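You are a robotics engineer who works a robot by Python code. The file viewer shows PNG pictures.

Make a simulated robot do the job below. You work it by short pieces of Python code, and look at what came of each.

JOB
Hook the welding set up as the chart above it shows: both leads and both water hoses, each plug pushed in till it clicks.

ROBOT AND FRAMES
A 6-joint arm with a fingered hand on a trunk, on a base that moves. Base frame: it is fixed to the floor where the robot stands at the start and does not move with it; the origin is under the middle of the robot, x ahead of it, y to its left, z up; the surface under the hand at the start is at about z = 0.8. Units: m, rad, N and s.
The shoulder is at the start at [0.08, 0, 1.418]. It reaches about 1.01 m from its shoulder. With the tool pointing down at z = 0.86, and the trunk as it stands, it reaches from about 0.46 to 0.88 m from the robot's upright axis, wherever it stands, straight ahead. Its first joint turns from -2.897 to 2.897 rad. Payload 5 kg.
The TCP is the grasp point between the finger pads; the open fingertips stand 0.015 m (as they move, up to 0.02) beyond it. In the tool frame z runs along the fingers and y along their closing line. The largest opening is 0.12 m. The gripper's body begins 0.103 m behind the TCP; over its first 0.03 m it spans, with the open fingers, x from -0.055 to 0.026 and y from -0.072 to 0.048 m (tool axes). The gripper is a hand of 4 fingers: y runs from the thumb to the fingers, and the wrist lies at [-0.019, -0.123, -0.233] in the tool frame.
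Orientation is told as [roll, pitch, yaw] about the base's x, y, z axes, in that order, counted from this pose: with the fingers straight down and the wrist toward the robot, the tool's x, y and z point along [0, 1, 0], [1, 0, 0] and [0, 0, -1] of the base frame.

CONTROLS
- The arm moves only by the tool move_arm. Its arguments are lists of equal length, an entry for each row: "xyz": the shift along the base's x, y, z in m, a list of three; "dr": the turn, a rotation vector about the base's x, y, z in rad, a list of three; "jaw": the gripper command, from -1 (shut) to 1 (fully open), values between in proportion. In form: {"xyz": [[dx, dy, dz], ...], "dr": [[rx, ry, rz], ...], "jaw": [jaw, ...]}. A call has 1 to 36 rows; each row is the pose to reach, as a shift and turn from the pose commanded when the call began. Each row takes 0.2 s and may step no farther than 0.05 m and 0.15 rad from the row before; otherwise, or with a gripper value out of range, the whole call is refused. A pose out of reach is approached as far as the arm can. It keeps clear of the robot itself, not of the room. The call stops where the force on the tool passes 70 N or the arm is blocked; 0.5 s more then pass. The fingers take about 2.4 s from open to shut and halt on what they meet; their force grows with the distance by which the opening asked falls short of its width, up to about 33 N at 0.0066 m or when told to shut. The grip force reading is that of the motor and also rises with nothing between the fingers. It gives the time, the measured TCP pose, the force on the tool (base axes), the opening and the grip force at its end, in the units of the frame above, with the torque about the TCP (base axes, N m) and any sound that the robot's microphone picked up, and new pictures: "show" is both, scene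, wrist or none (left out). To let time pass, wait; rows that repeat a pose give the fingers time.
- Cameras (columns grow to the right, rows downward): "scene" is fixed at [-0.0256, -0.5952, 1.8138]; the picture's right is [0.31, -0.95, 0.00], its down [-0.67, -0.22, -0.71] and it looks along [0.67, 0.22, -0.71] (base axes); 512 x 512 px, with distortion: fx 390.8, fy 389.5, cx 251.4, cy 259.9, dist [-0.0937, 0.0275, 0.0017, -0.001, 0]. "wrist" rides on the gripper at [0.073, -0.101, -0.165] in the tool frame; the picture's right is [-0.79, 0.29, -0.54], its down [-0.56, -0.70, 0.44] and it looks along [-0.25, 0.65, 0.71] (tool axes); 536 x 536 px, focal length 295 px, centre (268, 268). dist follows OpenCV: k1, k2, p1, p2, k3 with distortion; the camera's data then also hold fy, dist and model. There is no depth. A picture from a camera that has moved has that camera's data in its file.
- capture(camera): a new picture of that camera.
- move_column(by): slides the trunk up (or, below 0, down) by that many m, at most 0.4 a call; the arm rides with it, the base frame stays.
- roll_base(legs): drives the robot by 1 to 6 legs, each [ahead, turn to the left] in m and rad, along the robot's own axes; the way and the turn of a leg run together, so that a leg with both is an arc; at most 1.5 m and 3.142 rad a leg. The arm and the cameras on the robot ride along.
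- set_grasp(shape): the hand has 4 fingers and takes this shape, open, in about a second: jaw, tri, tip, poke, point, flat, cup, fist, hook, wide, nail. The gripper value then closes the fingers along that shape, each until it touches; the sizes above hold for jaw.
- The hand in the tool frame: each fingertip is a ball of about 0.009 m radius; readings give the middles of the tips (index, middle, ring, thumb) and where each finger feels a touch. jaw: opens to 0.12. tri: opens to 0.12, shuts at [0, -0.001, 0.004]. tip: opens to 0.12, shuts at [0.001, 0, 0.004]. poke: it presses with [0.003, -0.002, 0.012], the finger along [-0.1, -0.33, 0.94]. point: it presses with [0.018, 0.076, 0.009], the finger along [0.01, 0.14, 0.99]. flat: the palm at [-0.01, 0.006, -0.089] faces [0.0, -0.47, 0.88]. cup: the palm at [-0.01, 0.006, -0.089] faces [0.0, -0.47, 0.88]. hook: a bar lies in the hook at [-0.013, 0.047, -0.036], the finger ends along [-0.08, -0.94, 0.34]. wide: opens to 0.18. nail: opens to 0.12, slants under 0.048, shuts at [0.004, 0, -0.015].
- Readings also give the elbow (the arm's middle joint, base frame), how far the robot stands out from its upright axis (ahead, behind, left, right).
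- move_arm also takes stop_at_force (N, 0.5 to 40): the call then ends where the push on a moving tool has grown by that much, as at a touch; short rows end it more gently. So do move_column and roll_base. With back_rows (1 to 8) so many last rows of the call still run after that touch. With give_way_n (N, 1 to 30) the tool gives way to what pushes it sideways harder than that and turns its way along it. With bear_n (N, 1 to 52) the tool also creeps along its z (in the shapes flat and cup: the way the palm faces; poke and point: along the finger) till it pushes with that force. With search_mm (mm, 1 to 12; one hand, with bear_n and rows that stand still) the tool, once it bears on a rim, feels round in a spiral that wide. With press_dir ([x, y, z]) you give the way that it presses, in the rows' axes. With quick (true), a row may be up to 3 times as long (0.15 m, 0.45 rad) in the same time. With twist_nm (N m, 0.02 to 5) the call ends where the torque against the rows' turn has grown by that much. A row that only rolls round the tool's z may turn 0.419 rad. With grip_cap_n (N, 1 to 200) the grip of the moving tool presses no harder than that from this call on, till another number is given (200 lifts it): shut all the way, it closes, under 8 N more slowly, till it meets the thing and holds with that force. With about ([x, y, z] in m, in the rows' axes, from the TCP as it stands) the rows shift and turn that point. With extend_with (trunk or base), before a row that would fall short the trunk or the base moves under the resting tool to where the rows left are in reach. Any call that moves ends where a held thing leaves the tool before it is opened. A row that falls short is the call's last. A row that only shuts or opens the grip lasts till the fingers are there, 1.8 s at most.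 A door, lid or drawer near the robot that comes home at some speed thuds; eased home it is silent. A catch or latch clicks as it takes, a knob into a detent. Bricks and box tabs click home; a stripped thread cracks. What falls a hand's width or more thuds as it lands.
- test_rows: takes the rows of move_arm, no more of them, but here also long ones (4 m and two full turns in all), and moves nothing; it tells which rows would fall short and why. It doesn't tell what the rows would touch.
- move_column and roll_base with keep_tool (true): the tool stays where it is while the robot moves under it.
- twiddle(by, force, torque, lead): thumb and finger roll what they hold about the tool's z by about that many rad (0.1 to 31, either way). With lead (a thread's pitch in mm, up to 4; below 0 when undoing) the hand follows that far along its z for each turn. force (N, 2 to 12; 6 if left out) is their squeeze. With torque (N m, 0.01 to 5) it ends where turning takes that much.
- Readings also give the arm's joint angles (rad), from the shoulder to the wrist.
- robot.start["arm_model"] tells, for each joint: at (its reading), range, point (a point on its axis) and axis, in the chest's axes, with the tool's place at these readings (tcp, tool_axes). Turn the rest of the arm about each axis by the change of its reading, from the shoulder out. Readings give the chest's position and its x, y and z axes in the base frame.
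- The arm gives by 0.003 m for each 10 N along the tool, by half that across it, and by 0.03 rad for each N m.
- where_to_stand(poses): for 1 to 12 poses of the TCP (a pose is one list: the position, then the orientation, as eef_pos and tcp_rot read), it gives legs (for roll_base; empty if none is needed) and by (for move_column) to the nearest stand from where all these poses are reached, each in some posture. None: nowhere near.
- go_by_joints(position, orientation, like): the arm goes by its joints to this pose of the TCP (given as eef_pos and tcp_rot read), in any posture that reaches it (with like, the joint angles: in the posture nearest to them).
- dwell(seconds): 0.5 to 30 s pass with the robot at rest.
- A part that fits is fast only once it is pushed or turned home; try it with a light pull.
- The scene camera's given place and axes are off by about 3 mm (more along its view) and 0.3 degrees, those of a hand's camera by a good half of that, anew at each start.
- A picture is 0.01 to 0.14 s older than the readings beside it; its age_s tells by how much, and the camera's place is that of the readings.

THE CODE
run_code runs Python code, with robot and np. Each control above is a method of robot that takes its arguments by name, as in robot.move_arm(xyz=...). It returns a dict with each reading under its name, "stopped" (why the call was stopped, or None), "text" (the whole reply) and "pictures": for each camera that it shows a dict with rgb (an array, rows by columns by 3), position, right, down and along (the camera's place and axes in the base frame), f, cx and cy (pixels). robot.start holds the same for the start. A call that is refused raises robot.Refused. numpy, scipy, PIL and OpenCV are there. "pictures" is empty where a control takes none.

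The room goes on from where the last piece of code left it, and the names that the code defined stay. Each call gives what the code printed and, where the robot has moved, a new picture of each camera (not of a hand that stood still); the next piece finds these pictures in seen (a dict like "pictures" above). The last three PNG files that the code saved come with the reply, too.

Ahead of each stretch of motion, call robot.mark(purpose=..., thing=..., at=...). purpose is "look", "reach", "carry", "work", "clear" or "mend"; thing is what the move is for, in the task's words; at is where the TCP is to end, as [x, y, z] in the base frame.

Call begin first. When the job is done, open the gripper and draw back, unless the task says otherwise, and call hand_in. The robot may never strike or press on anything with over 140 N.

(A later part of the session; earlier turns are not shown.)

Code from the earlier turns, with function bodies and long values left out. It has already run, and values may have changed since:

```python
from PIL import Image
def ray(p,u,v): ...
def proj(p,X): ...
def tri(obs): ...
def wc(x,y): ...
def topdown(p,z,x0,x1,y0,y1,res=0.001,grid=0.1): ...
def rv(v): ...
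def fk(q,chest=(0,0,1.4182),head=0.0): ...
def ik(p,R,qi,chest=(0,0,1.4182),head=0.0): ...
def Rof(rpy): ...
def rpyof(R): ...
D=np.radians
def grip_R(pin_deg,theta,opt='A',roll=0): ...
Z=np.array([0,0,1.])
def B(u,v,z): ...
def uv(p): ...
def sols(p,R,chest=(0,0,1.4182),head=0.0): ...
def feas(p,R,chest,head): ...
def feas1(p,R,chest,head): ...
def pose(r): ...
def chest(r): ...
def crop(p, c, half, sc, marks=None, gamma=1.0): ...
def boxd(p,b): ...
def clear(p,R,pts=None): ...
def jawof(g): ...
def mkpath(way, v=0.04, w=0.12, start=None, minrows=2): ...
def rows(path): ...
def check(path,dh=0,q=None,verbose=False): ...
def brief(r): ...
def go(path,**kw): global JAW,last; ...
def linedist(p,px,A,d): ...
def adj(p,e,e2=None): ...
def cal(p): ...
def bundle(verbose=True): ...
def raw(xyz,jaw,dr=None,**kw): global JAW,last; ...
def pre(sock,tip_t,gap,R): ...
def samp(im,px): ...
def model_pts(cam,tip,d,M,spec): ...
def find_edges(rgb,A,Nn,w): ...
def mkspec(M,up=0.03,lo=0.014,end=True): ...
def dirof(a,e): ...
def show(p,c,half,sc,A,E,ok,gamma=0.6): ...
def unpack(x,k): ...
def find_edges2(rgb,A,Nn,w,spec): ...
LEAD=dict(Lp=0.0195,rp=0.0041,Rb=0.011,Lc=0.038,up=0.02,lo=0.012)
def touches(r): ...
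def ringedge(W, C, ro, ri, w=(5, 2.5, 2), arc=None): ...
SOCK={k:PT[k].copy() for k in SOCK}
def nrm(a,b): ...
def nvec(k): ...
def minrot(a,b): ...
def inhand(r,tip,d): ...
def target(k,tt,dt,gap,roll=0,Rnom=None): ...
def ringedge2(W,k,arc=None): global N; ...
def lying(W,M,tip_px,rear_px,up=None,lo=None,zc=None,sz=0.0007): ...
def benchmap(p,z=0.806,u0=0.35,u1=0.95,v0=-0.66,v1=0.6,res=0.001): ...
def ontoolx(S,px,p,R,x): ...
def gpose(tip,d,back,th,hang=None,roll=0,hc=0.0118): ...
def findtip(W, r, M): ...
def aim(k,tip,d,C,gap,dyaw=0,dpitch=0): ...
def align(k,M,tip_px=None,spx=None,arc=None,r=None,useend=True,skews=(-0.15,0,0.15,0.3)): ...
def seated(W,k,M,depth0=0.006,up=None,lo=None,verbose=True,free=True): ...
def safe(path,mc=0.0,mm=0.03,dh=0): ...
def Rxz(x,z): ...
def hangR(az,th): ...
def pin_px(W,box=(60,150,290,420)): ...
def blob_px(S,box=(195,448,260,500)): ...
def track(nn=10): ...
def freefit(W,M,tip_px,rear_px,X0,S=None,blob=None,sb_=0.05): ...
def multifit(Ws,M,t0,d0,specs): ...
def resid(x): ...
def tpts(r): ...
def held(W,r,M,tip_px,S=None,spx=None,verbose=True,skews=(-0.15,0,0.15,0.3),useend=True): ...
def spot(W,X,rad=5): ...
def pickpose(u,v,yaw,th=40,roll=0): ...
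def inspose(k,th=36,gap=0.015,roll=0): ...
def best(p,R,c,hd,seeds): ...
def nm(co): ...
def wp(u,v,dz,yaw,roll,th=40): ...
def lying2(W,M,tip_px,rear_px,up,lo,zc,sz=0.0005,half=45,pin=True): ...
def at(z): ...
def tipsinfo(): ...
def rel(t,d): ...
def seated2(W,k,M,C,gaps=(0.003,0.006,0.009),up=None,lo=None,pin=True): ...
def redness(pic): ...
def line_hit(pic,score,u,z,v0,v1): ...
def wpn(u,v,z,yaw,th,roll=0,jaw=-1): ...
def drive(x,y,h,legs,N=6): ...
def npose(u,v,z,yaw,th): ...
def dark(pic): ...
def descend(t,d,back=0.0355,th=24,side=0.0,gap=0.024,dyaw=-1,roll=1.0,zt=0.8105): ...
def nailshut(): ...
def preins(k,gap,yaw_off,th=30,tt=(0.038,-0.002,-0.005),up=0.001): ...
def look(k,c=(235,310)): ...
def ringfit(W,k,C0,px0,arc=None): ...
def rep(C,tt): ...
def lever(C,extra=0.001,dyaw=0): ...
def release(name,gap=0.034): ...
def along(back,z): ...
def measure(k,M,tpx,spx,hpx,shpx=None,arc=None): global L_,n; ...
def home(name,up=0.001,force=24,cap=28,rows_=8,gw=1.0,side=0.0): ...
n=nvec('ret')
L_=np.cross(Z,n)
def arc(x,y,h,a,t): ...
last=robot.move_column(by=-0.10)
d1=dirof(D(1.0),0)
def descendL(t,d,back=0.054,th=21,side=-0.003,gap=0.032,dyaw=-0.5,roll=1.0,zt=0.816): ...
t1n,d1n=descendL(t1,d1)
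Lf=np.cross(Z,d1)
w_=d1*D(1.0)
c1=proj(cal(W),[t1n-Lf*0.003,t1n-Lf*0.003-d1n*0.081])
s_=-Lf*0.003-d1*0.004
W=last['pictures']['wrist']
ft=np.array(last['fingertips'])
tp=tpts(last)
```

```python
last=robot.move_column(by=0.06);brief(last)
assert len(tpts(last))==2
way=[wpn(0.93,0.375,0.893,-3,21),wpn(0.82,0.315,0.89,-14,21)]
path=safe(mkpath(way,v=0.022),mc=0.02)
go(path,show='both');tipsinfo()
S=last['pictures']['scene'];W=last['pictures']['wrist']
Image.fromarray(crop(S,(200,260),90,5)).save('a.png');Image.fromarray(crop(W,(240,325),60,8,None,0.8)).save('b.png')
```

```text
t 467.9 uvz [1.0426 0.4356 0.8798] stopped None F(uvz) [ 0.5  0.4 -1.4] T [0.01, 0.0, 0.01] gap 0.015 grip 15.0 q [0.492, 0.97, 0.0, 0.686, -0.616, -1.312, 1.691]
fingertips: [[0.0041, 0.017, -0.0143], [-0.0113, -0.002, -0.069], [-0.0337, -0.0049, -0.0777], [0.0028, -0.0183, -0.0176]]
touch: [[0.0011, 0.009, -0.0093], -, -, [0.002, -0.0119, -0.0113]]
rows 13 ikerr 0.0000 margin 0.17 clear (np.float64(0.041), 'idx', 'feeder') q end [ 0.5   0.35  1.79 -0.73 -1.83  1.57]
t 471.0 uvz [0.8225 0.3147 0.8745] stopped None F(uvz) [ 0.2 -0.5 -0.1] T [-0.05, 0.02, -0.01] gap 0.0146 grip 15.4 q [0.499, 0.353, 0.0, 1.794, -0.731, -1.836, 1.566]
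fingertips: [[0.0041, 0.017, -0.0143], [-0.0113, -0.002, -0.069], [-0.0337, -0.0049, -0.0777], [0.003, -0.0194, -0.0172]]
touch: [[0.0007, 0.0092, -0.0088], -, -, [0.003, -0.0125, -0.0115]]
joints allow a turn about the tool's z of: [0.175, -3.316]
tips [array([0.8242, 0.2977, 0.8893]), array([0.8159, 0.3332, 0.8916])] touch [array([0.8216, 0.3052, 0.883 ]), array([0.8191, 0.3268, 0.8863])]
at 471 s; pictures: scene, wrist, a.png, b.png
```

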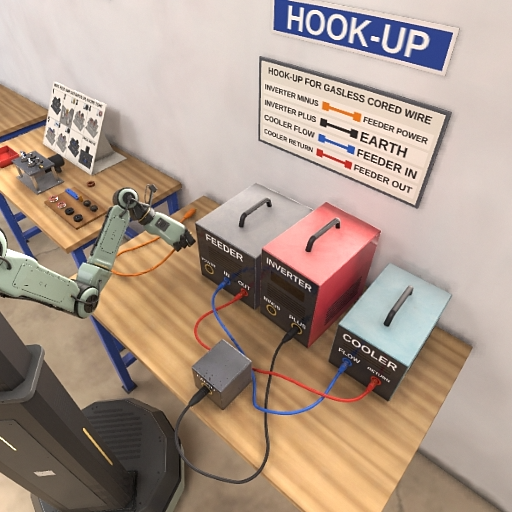

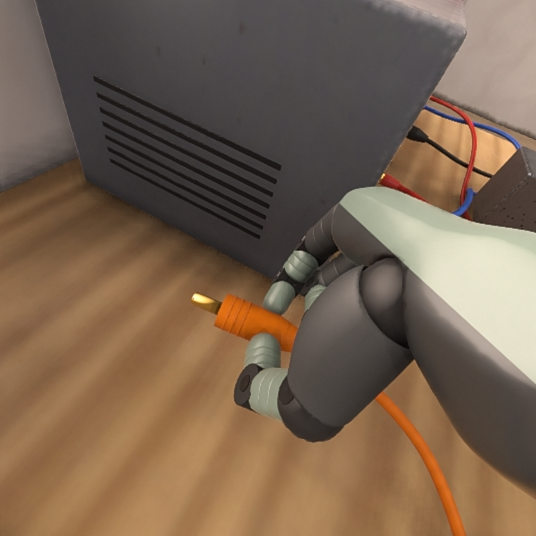

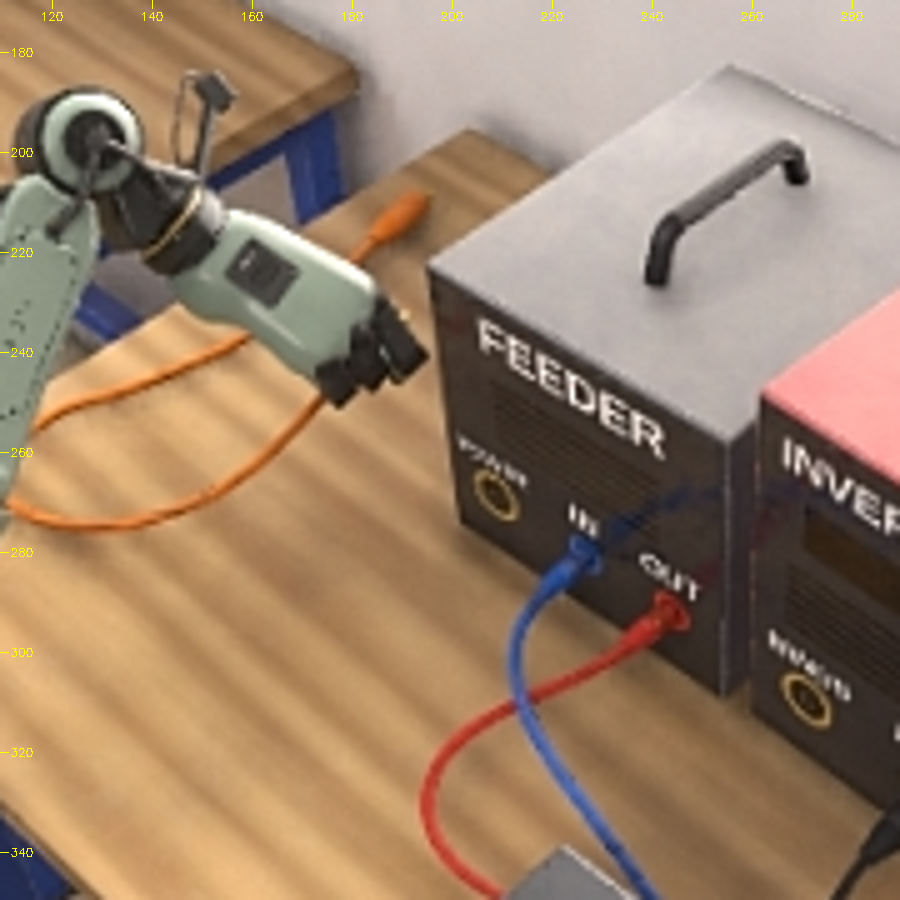

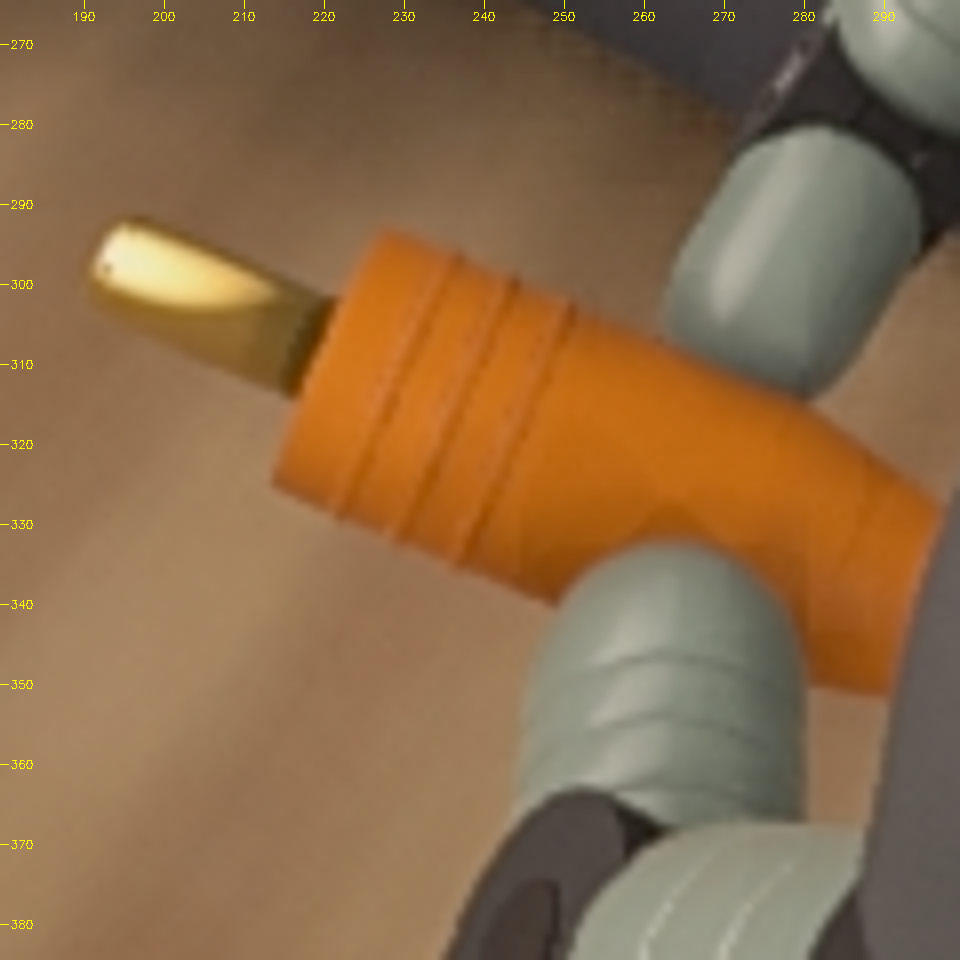

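```python
Image.fromarray(benchmap(S,0.806,0.38,1.18,-0.25,0.62,0.001)).save('a.png')
tipH,dH,im=held(W,last,LEAD,(191.5,297.5),skews=(-0.1,0,0.1));Image.fromarray(im).save('b.png')
p,R=pose(last);print(R.T@(tipH-p),R.T@dH)
```

```text
tip uvz [0.8718 0.3256 0.8877] yaw -13.7 pitch 4.7 | in hand: theta 16.2 skew -0.5 grip at 0.0524 axis outward of tip centres 0.0071 y off 0.0002 cost 4.2
[ 0.0518 -0.0023  0.0057] [ 0.9601 -0.0088  0.2795]
at 471 s; pictures: a.png, b.png
```

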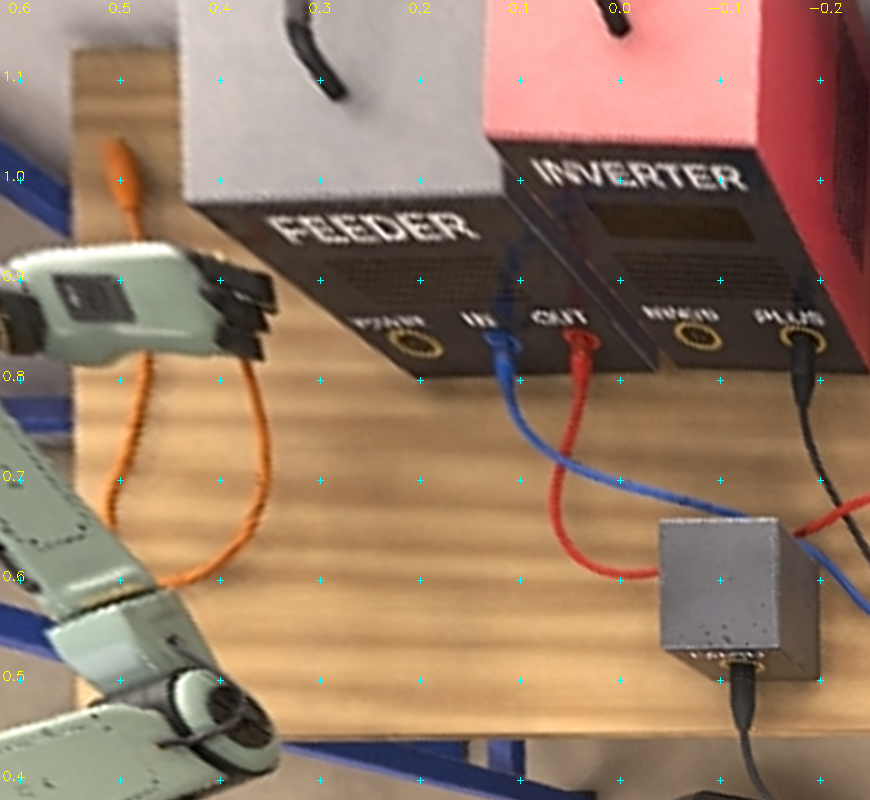

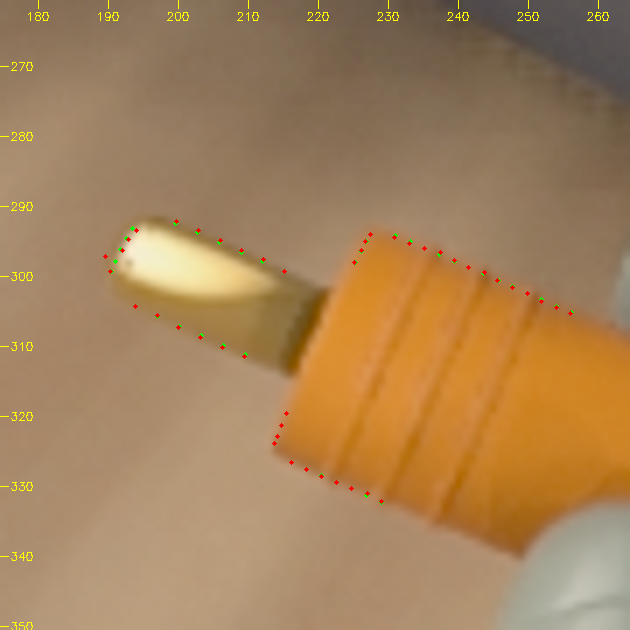

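```python
Rb_=grip_R(0.5,21,'A',2);pb_=B(1.0461,0.4383,0.7997);o,rr=ray(cal(W),191.2,297.7);oT=R.T@(o-p);rT=R.T@rr
for zc in(0.8117,0.8126,0.8135):
    s=(zc-(pb_+Rb_@oT)[2])/(Rb_@rT)[2];print(zc,(oT+s*rT).round(4))
way=[wpn(0.755,0.265,0.892,-20,21),wpn(0.715,0.185,0.897,-26,22),wpn(0.70,0.07,0.903,-28,23),wpn(0.705,-0.02,0.90,-27,24)]
path=safe(mkpath(way,v=0.022),mc=0.02)
go(path,show='both');tipsinfo()
S=last['pictures']['scene'];W=last['pictures']['wrist']
Image.fromarray(benchmap(S,0.806,0.38,1.18,-0.25,0.62,0.001)).save('a.png');Image.fromarray(crop(W,(240,325),60,8,None,0.8)).save('b.png')
```

```text
0.8117 [ 0.0519 -0.0028  0.0072]
0.8126 [ 0.052  -0.0033  0.0063]
0.8135 [ 0.0521 -0.0038  0.0054]
rows 19 ikerr 0.0000 margin 0.07 clear (np.float64(0.027), 'idx', 'feeder') q end [ 1.23  0.13  2.12 -0.49 -1.64  1.2 ]
t 475.2 uvz [ 0.709  -0.0217  0.8843] stopped None F(uvz) [ 0.7  0.1 -1.5] T [0.02, -0.04, -0.07] gap 0.0144 grip 15.0 q [1.237, 0.14, 0.0, 2.121, -0.483, -1.651, 1.189]
fingertips: [[0.0041, 0.0152, -0.0143], [-0.0113, -0.002, -0.069], [-0.0337, -0.0049, -0.0777], [0.0038, -0.0198, -0.0156]]
touch: [[0.0017, 0.0085, -0.0098], -, -, [0.0001, -0.0133, -0.0118]]
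joints allow a turn about the tool's z of: [0.524, -2.793]
tips [array([ 0.7062, -0.0368,  0.899 ]), array([ 0.7072, -0.0018,  0.9002])] touch [array([ 0.7062, -0.0301,  0.8939]), array([ 0.705 , -0.0082,  0.8952])]
at 475 s; pictures: scene, wrist, a.png, b.png
```

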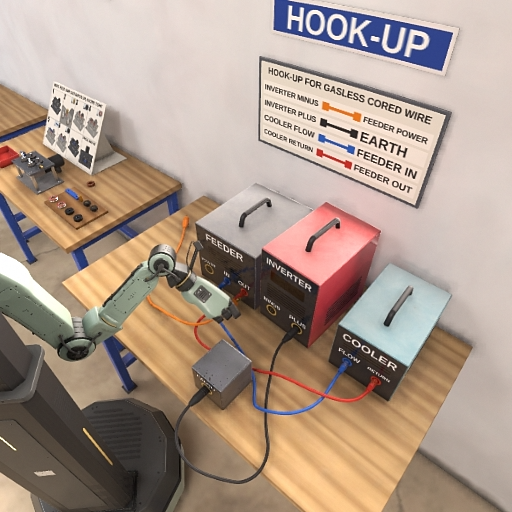

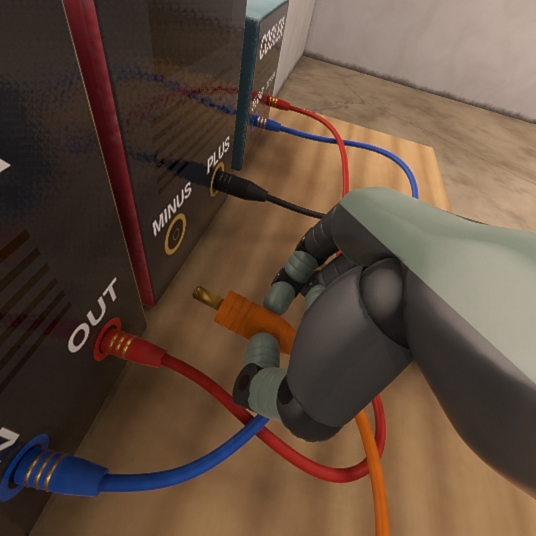

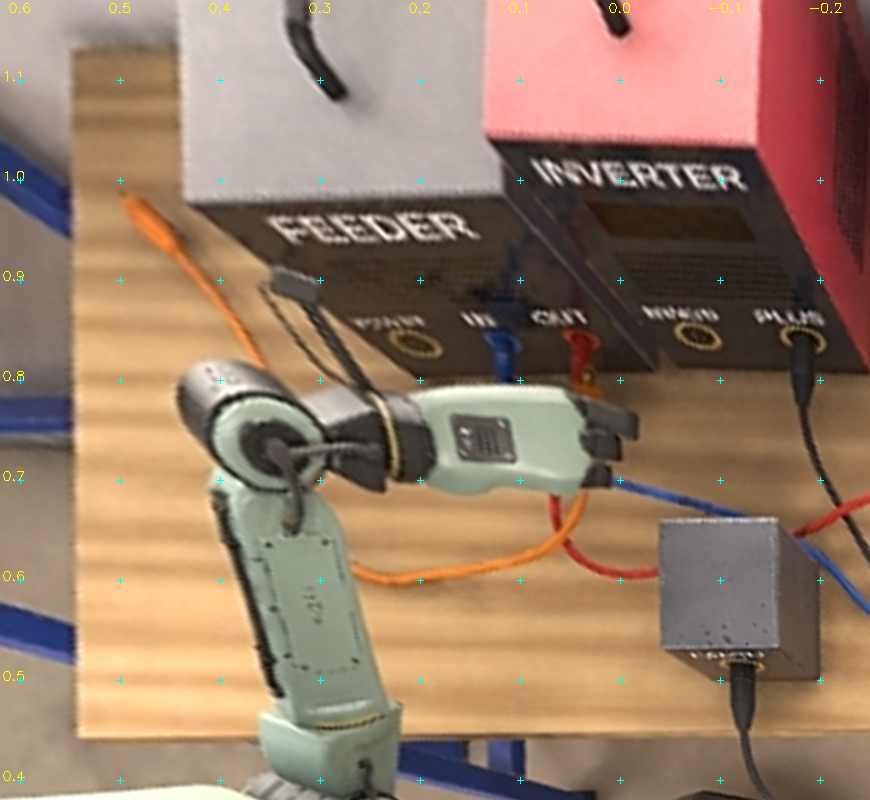

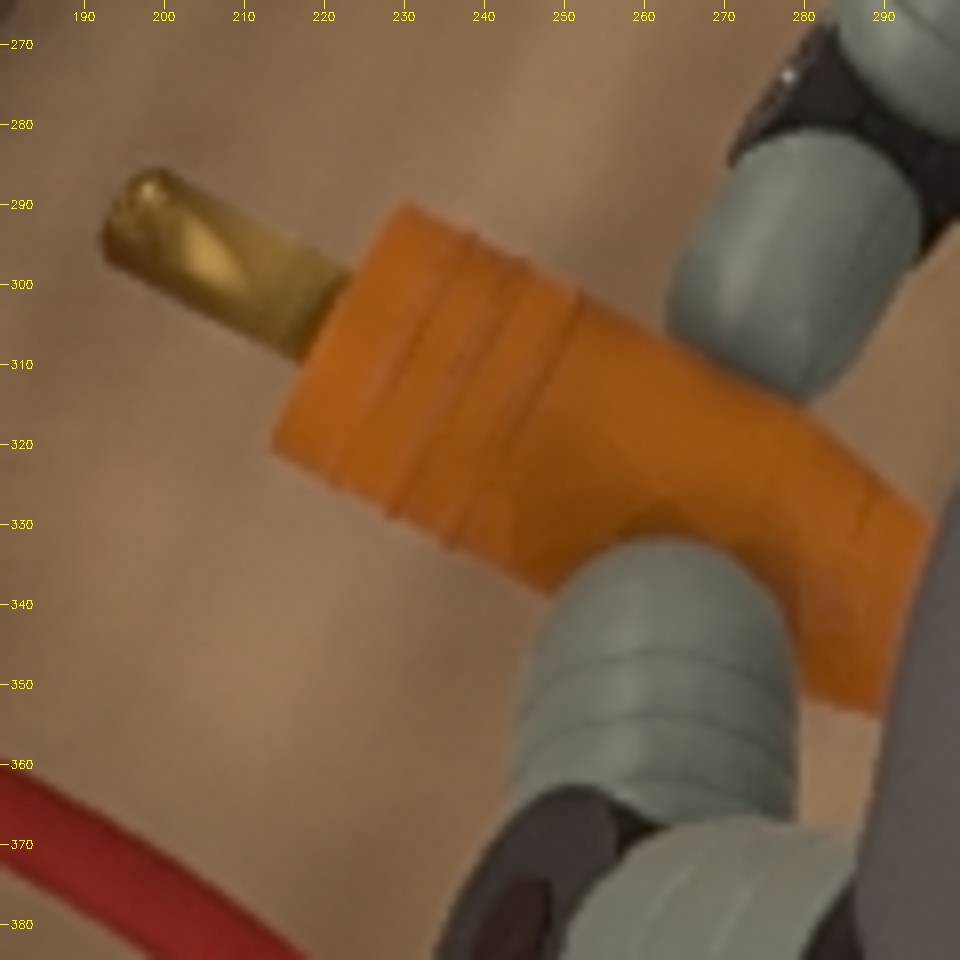

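```python
tipH,dH,im=held(W,last,LEAD,(193.5,291),skews=(-0.1,0,0.1))
p,R=pose(last);print(R.T@(tipH-p),R.T@dH)
k='minus';tt=np.array([0.0521,0.0008,0.0058])
tgt=preins(k,0.015,4,25,tt,0.001)
way=[wpn(0.72,-0.075,0.885,-24,24.5),tgt]
path=safe(mkpath(way,v=0.02),mc=0.01)
go(path,show='both');tipsinfo();look(k,(200,295))
```

```text
tip uvz [ 0.7586 -0.0257  0.9013] yaw -30.7 pitch 8.5 | in hand: theta 15.3 skew 3.8 grip at 0.0538 axis outward of tip centres 0.0060 y off -0.0003 cost 2.6
[0.0524 0.0015 0.0045] [0.9625 0.0658 0.2632]
rows 7 ikerr 0.0000 margin 0.38 clear (np.float64(0.031), 'palm2', 'earth') q end [ 1.41  0.22  1.86 -0.32 -1.39  1.07]
t 477.1 uvz [ 0.7445 -0.103   0.8466] stopped None F(uvz) [ 0.6  0.2 -0.3] T [0.02, 0.06, -0.11] gap 0.0145 grip 14.6 q [1.414, 0.223, 0.0, 1.868, -0.319, -1.389, 1.07]
fingertips: [[0.0041, 0.0152, -0.0143], [-0.0113, -0.002, -0.069], [-0.0337, -0.0049, -0.0777], [0.0038, -0.0198, -0.0156]]
touch: [[0.001, 0.0096, -0.0087], -, -, [0.0013, -0.0123, -0.0121]]
joints allow a turn about the tool's z of: [1.047, -3.142]
tips [array([ 0.7427, -0.1182,  0.8613]), array([ 0.7406, -0.0833,  0.8623])] touch [array([ 0.7421, -0.1127,  0.8549]), array([ 0.7401, -0.0908,  0.8581])]
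at 477 s; pictures: scene, wrist, a.png
```

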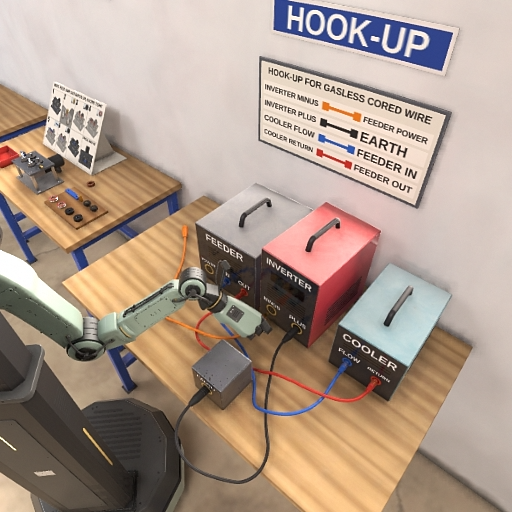

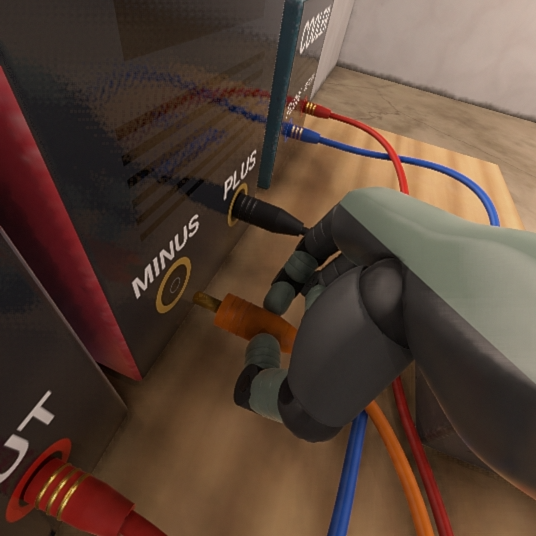

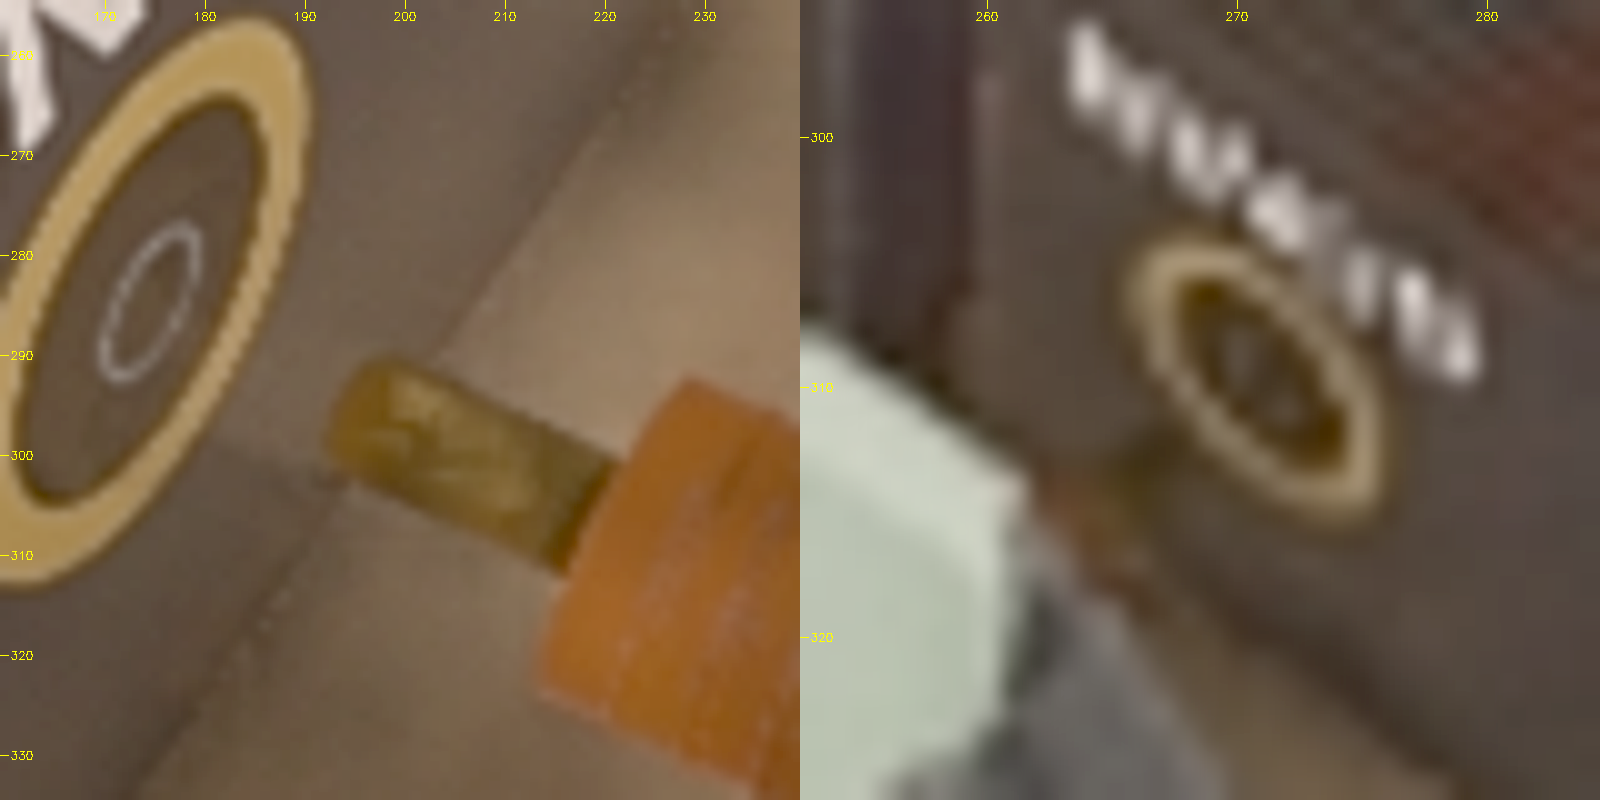

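```python
ests,d,C=measure(k,LEAD,(193.6,295.3),(267.3,312.3),(174.7,284.6),None)
W=last['pictures']['wrist'];S=last['pictures']['scene']
C2,e=tri([(cal(W),174.7,284.6),(cal(S),270.9,309.6)]);print('tri C',uv(C2),e)
p,R=pose(last)
for nm,t_ in ests.items(): print(nm,(R.T@(t_-p)).round(4))
o,rr=ray(cal(W),193.6,295.3);print('ray in n,L,Z',rr@n,rr@L_,rr@Z)
Image.fromarray(np.hstack([crop(S,(268,311),10,40,proj(cal(S),list(ests.values())+[C]),0.6),crop(S,(268,311),10,40,None,0.6)])).save('b.png')
```

```text
ring [174.1518 284.6589] 0.9983938703712787 [ 0.8088 -0.1035  0.8599]
tip uvz [ 0.794  -0.1037  0.8568] yaw -25.9 pitch 4.3 | in hand: theta 20.9 skew 4.0 grip at 0.0528 axis outward of tip centres 0.0089 y off -0.0002 cost 4.8
size along -0.0142 left -0.0003 up -0.0033 [267.5 313.4]
touch along -0.0153 left 0.0013 up -0.0006 [266.9 312.7]
scene along -0.0153 left 0.0014 up -0.0004 [266.9 312.7]
yaw err 0.1 pitch 4.3 ring in scene [270.6 310. ]
tri C [ 0.8091 -0.1036  0.8606] [0.0009, 0.0009]
size [0.0495 0.0022 0.0122]
touch [0.0498 0.0005 0.0093]
scene [0.0498 0.0004 0.0092]
ray in n,L,Z 0.30879572111233805 -0.48135887705362457 -0.8203284915839415
at 477 s; pictures: a.png, b.png
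```

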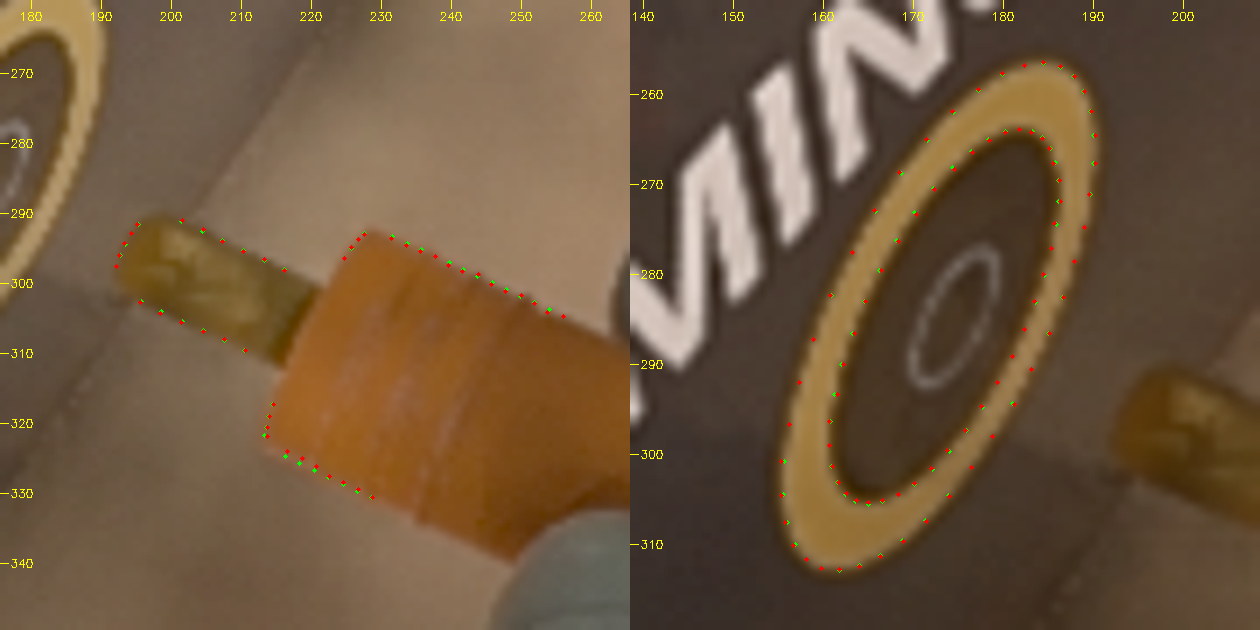

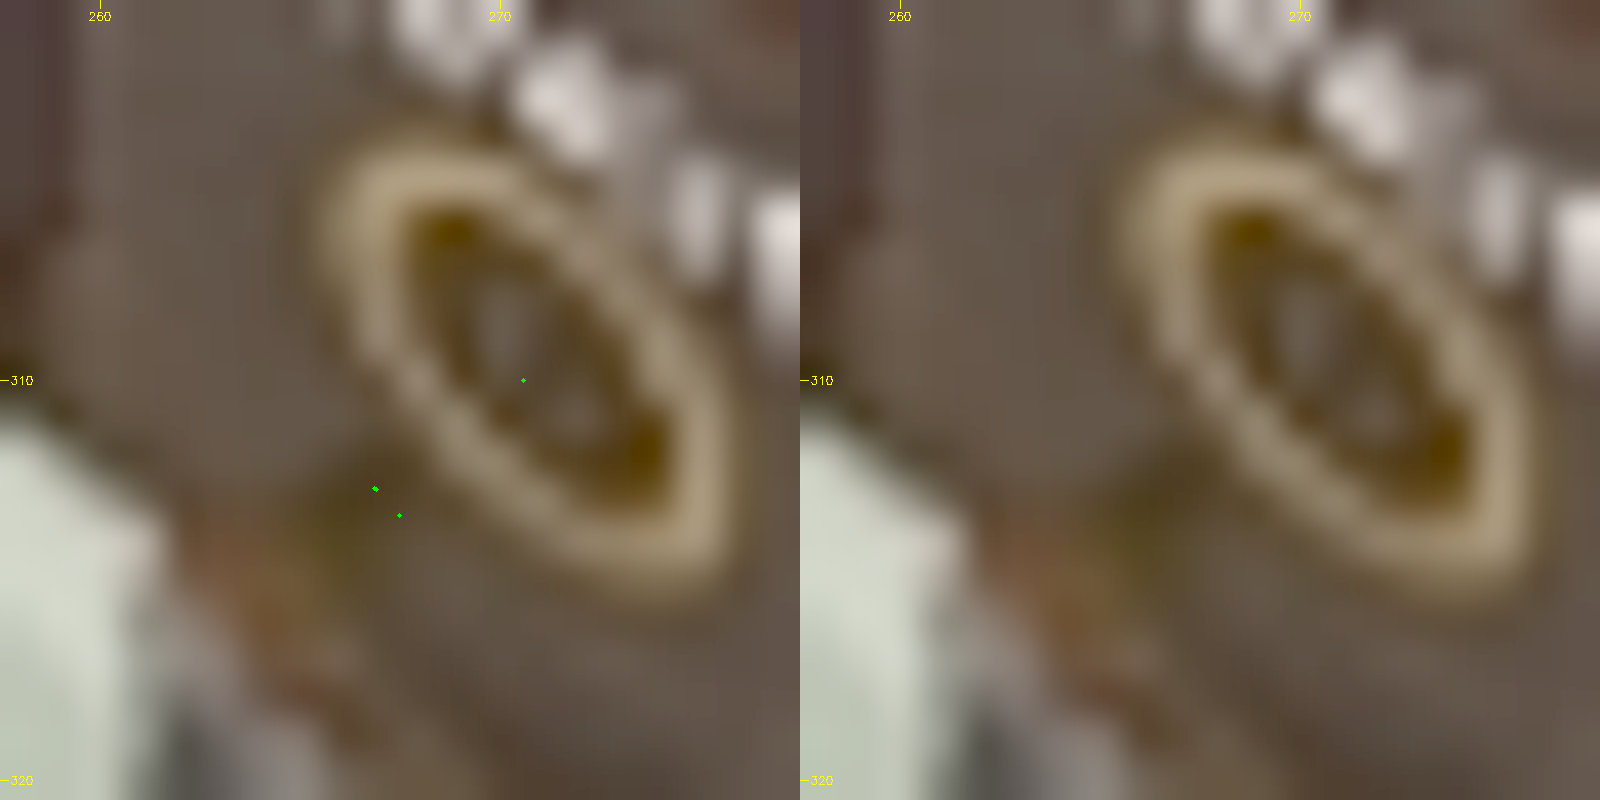

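```python
tt=np.array([0.0498,0.0005,0.0093])
robot.mark(purpose="work",thing="push orange lead plug into INVERTER MINUS",at=(pose(last)[0]+n*0.035).tolist())
m=n*0.011-L_*0.00135+Z*0.0007
raw([m*0.45,m*0.85,m],-1,show='both');rep(C,tt);look(k,(200,295))
```

```text
t 478.7 uvz [ 0.7564 -0.1053  0.8448] stopped None F(uvz) [ 0.2  0.8 -0.1] T [0.01, 0.02, -0.1] gap 0.0145 grip 14.7 q [1.403, 0.244, 0.0, 1.836, -0.325, -1.381, 1.08]
fingertips: [[0.0041, 0.0152, -0.0143], [-0.0113, -0.002, -0.069], [-0.0337, -0.0049, -0.0777], [0.0016, -0.0202, -0.0156]]
touch: [[0.0005, 0.009, -0.0091], -, -, [0.0001, -0.0132, -0.0128]]
joints allow a turn about the tool's z of: [1.047, -3.142]
predicted: along -0.0034 left -0.0006 up -0.0021 px [[194.7, 296.1], [189.6, 293.0]] [[270.0, 311.2], [270.6, 310.0]]
at 479 s; pictures: scene, wrist, a.png
```

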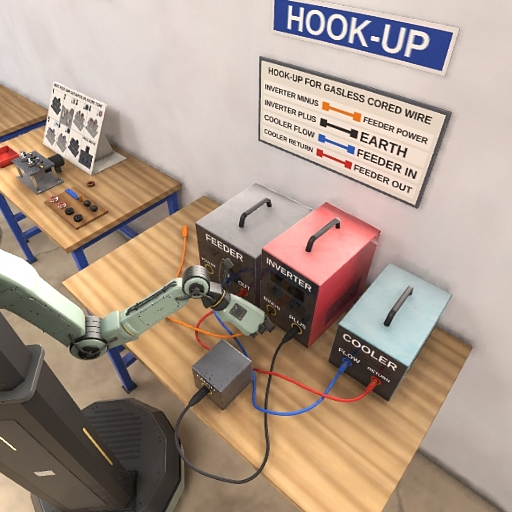

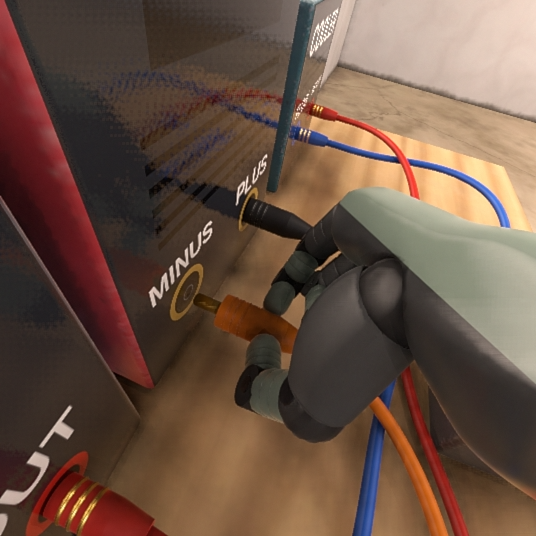

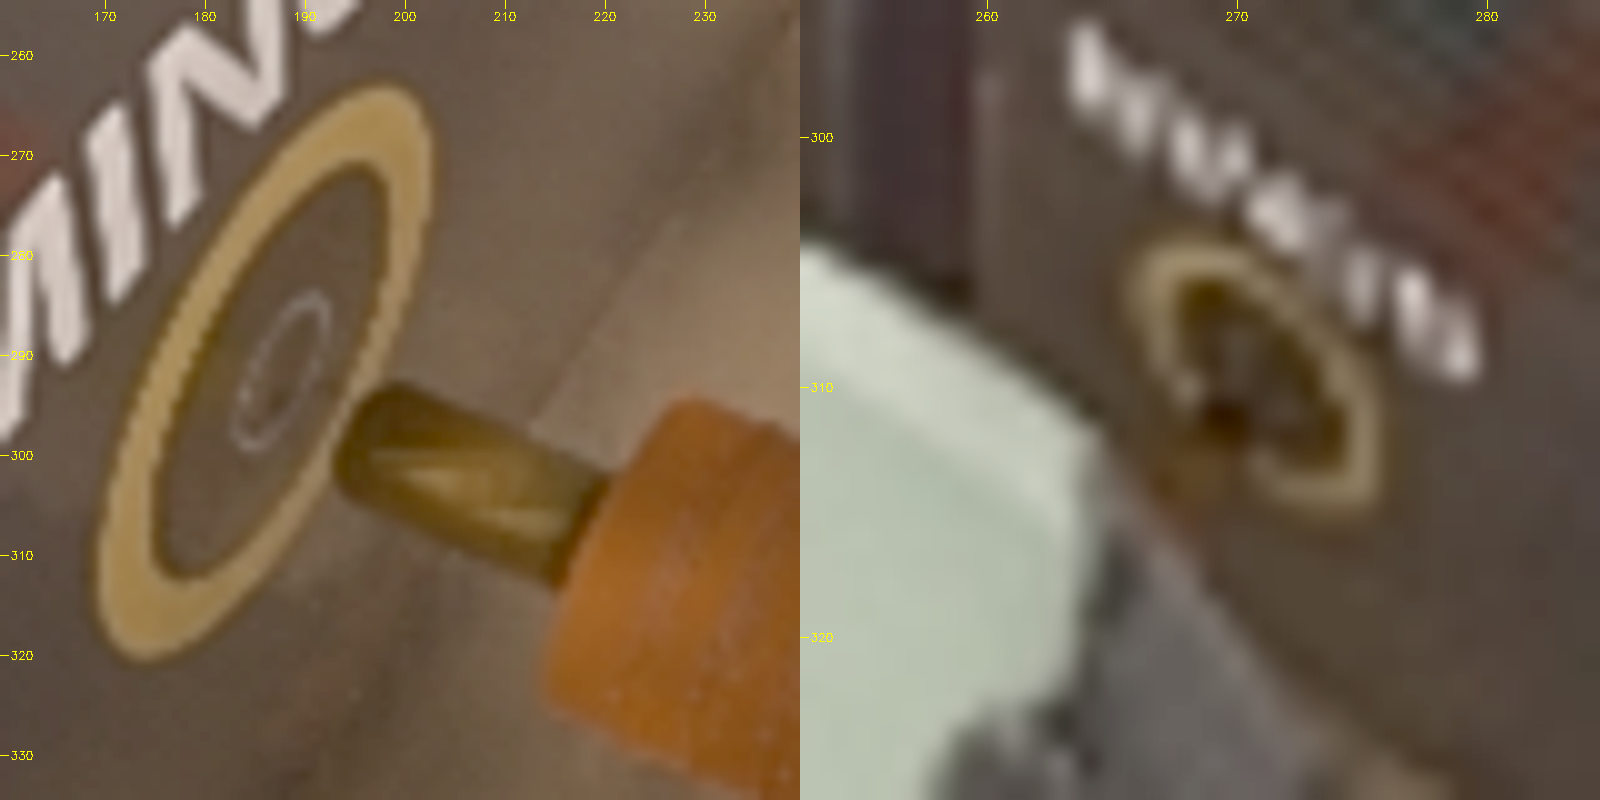

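```python
print(last['text']);print(last['pictures']['wrist'].get('age_s'))
r=robot.capture(camera='wrist');r2=robot.capture(camera='scene');print(r['text'])
if 'eef_pos' in r:
    pics={'wrist':r['pictures']['wrist'],'scene':r2['pictures']['scene']};last=dict(r);last['pictures']=pics
rep(C,tt);look(k,(200,295))
```

```text
time: 478.7
eef_pos: [0.6482, -0.4039, 0.8448]
tcp_rot: [0.444, -0.002, -1.952]
force: [0.5, 0.6, -0.1]
torque: [0.01, 0.02, -0.1]
finger_gap: 0.0145
grasp_force: 14.7
shape: nail
fingertips: [[0.0041, 0.0152, -0.0143], [-0.0113, -0.002, -0.069], [-0.0337, -0.0049, -0.0777], [0.0016, -0.0202, -0.0156]]
touch: [[0.0005, 0.009, -0.0091], -, -, [0.0001, -0.0132, -0.0128]]
joint angles: [1.403, 0.244, 0.0, 1.836, -0.325, -1.381, 1.08]
elbow: [0.4036, 0.0153, 0.9178]
joints allow a turn about the tool's z of: [1.047, -3.142]
trunk travel left (down, up): [-0.58, 0.26]
robot x, y, heading: [0.2613, 0.0948, 0.438]
stands out: [0.296, 0.296, 0.338, 0.658]
chest position: [0.2559, 0.0916, 1.3024]
chest axes: [[0.9057, 0.4239, 0.0], [-0.4239, 0.9057, 0.0001], [0.0001, -0.0001, 1.0]]
0.045
taken
predicted: along -0.0034 left -0.0006 up -0.0021 px [[194.7, 296.1], [189.6, 293.0]] [[270.0, 311.2], [270.6, 310.0]]
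at 479 s; pictures: a.png
```

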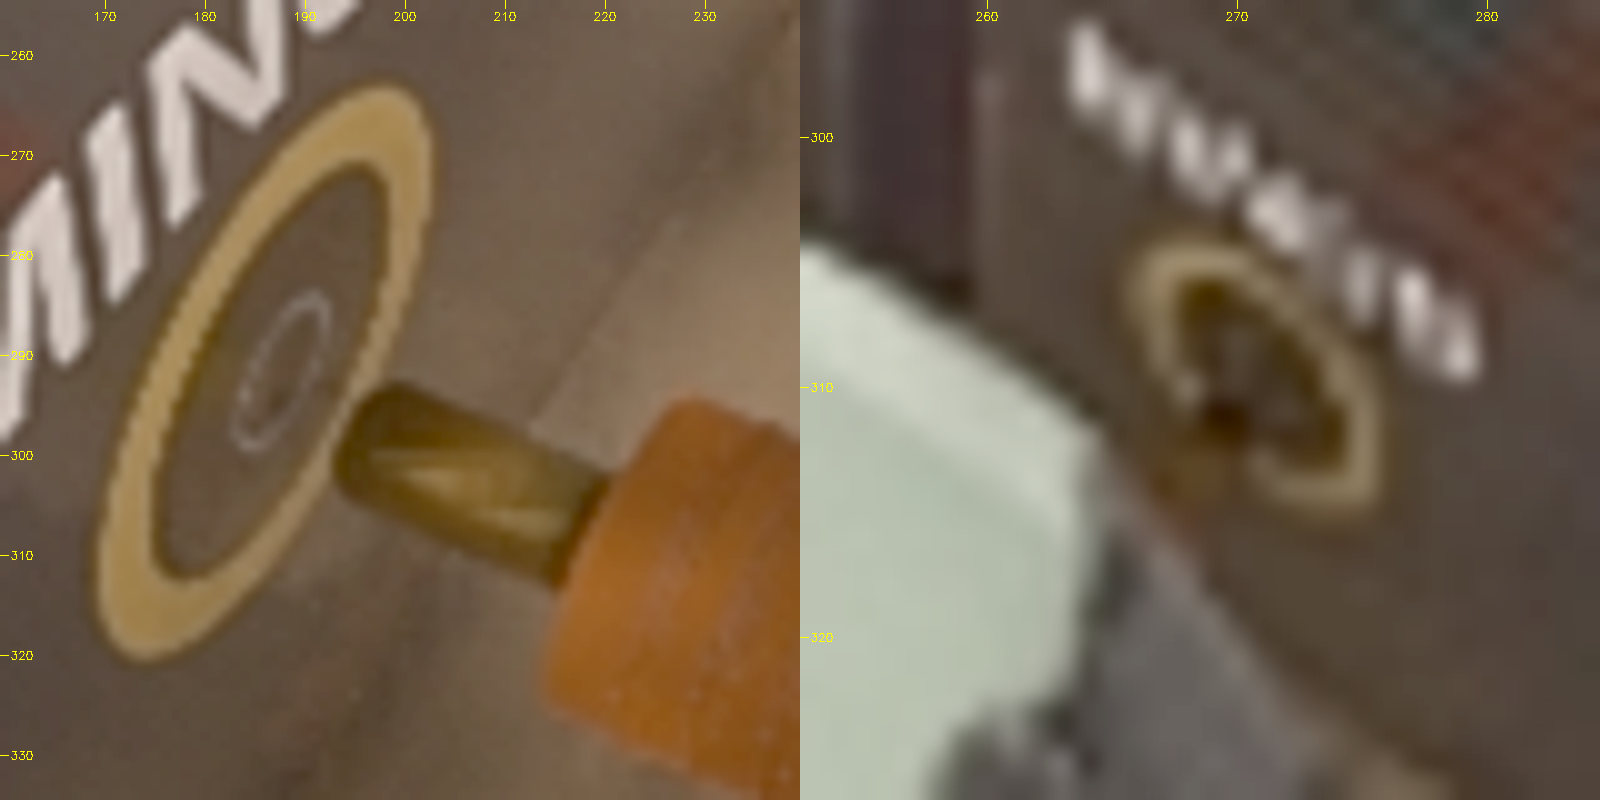

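```python
Wn=r['pictures']['wrist'];Sn=r2['pictures']['scene']
Image.fromarray(np.hstack([crop(Wn,(200,295),40,10,None,0.6),crop(Sn,(270,311),10,40,None,0.6)])).save('b.png')
ests,d,C=measure(k,LEAD,(194.3,297.6),(269.8,311.2),(187.6,291.6),(270.9,309.6))
p,R=pose(last)
for nm,t_ in ests.items(): print(nm,(R.T@(t_-p)).round(4))
W=last['pictures']['wrist'];cam=cal(W)
px,sc_,Cs,_=ringfit(W,k,SOCK[k],(187.6,291.6));print('size dist',np.linalg.norm(Cs-cam['position'])/sc_, 'tri dist',np.linalg.norm(C-cam['position']),{a:np.linalg.norm(b-cam['position']).round(4) for a,b in ests.items()})
```

```text
ring [187.186  291.6728] 0.998887297203108 [ 0.8104 -0.1033  0.8606]
ring tri [ 0.8104 -0.1034  0.8604] [0.0001, 0.0001]
tip uvz [ 0.8057 -0.1051  0.854 ] yaw -25.6 pitch 1.4 | in hand: theta 24.0 skew 3.8 grip at 0.0537 axis outward of tip centres 0.0068 y off -0.0002 cost 3.3
size along -0.0040 left -0.0017 up -0.0062 [270.4 311.9]
touch along -0.0046 left -0.0008 up -0.0047 [270.  311.5]
scene along -0.0051 left -0.0000 up -0.0034 [269.8 311.2]
yaw err 0.4 pitch 1.4 ring in scene [270.9 309.6]
size [0.049  0.0015 0.013 ]
touch [0.0492 0.0006 0.0114]
scene [ 0.0494 -0.0002  0.01  ]
size dist 0.20276417031348987 tri dist 0.20274420133054477 {'size': np.float64(0.2074), 'touch': np.float64(0.2055), 'scene': np.float64(0.2039)}
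at 479 s; pictures: b.png, a.png
```

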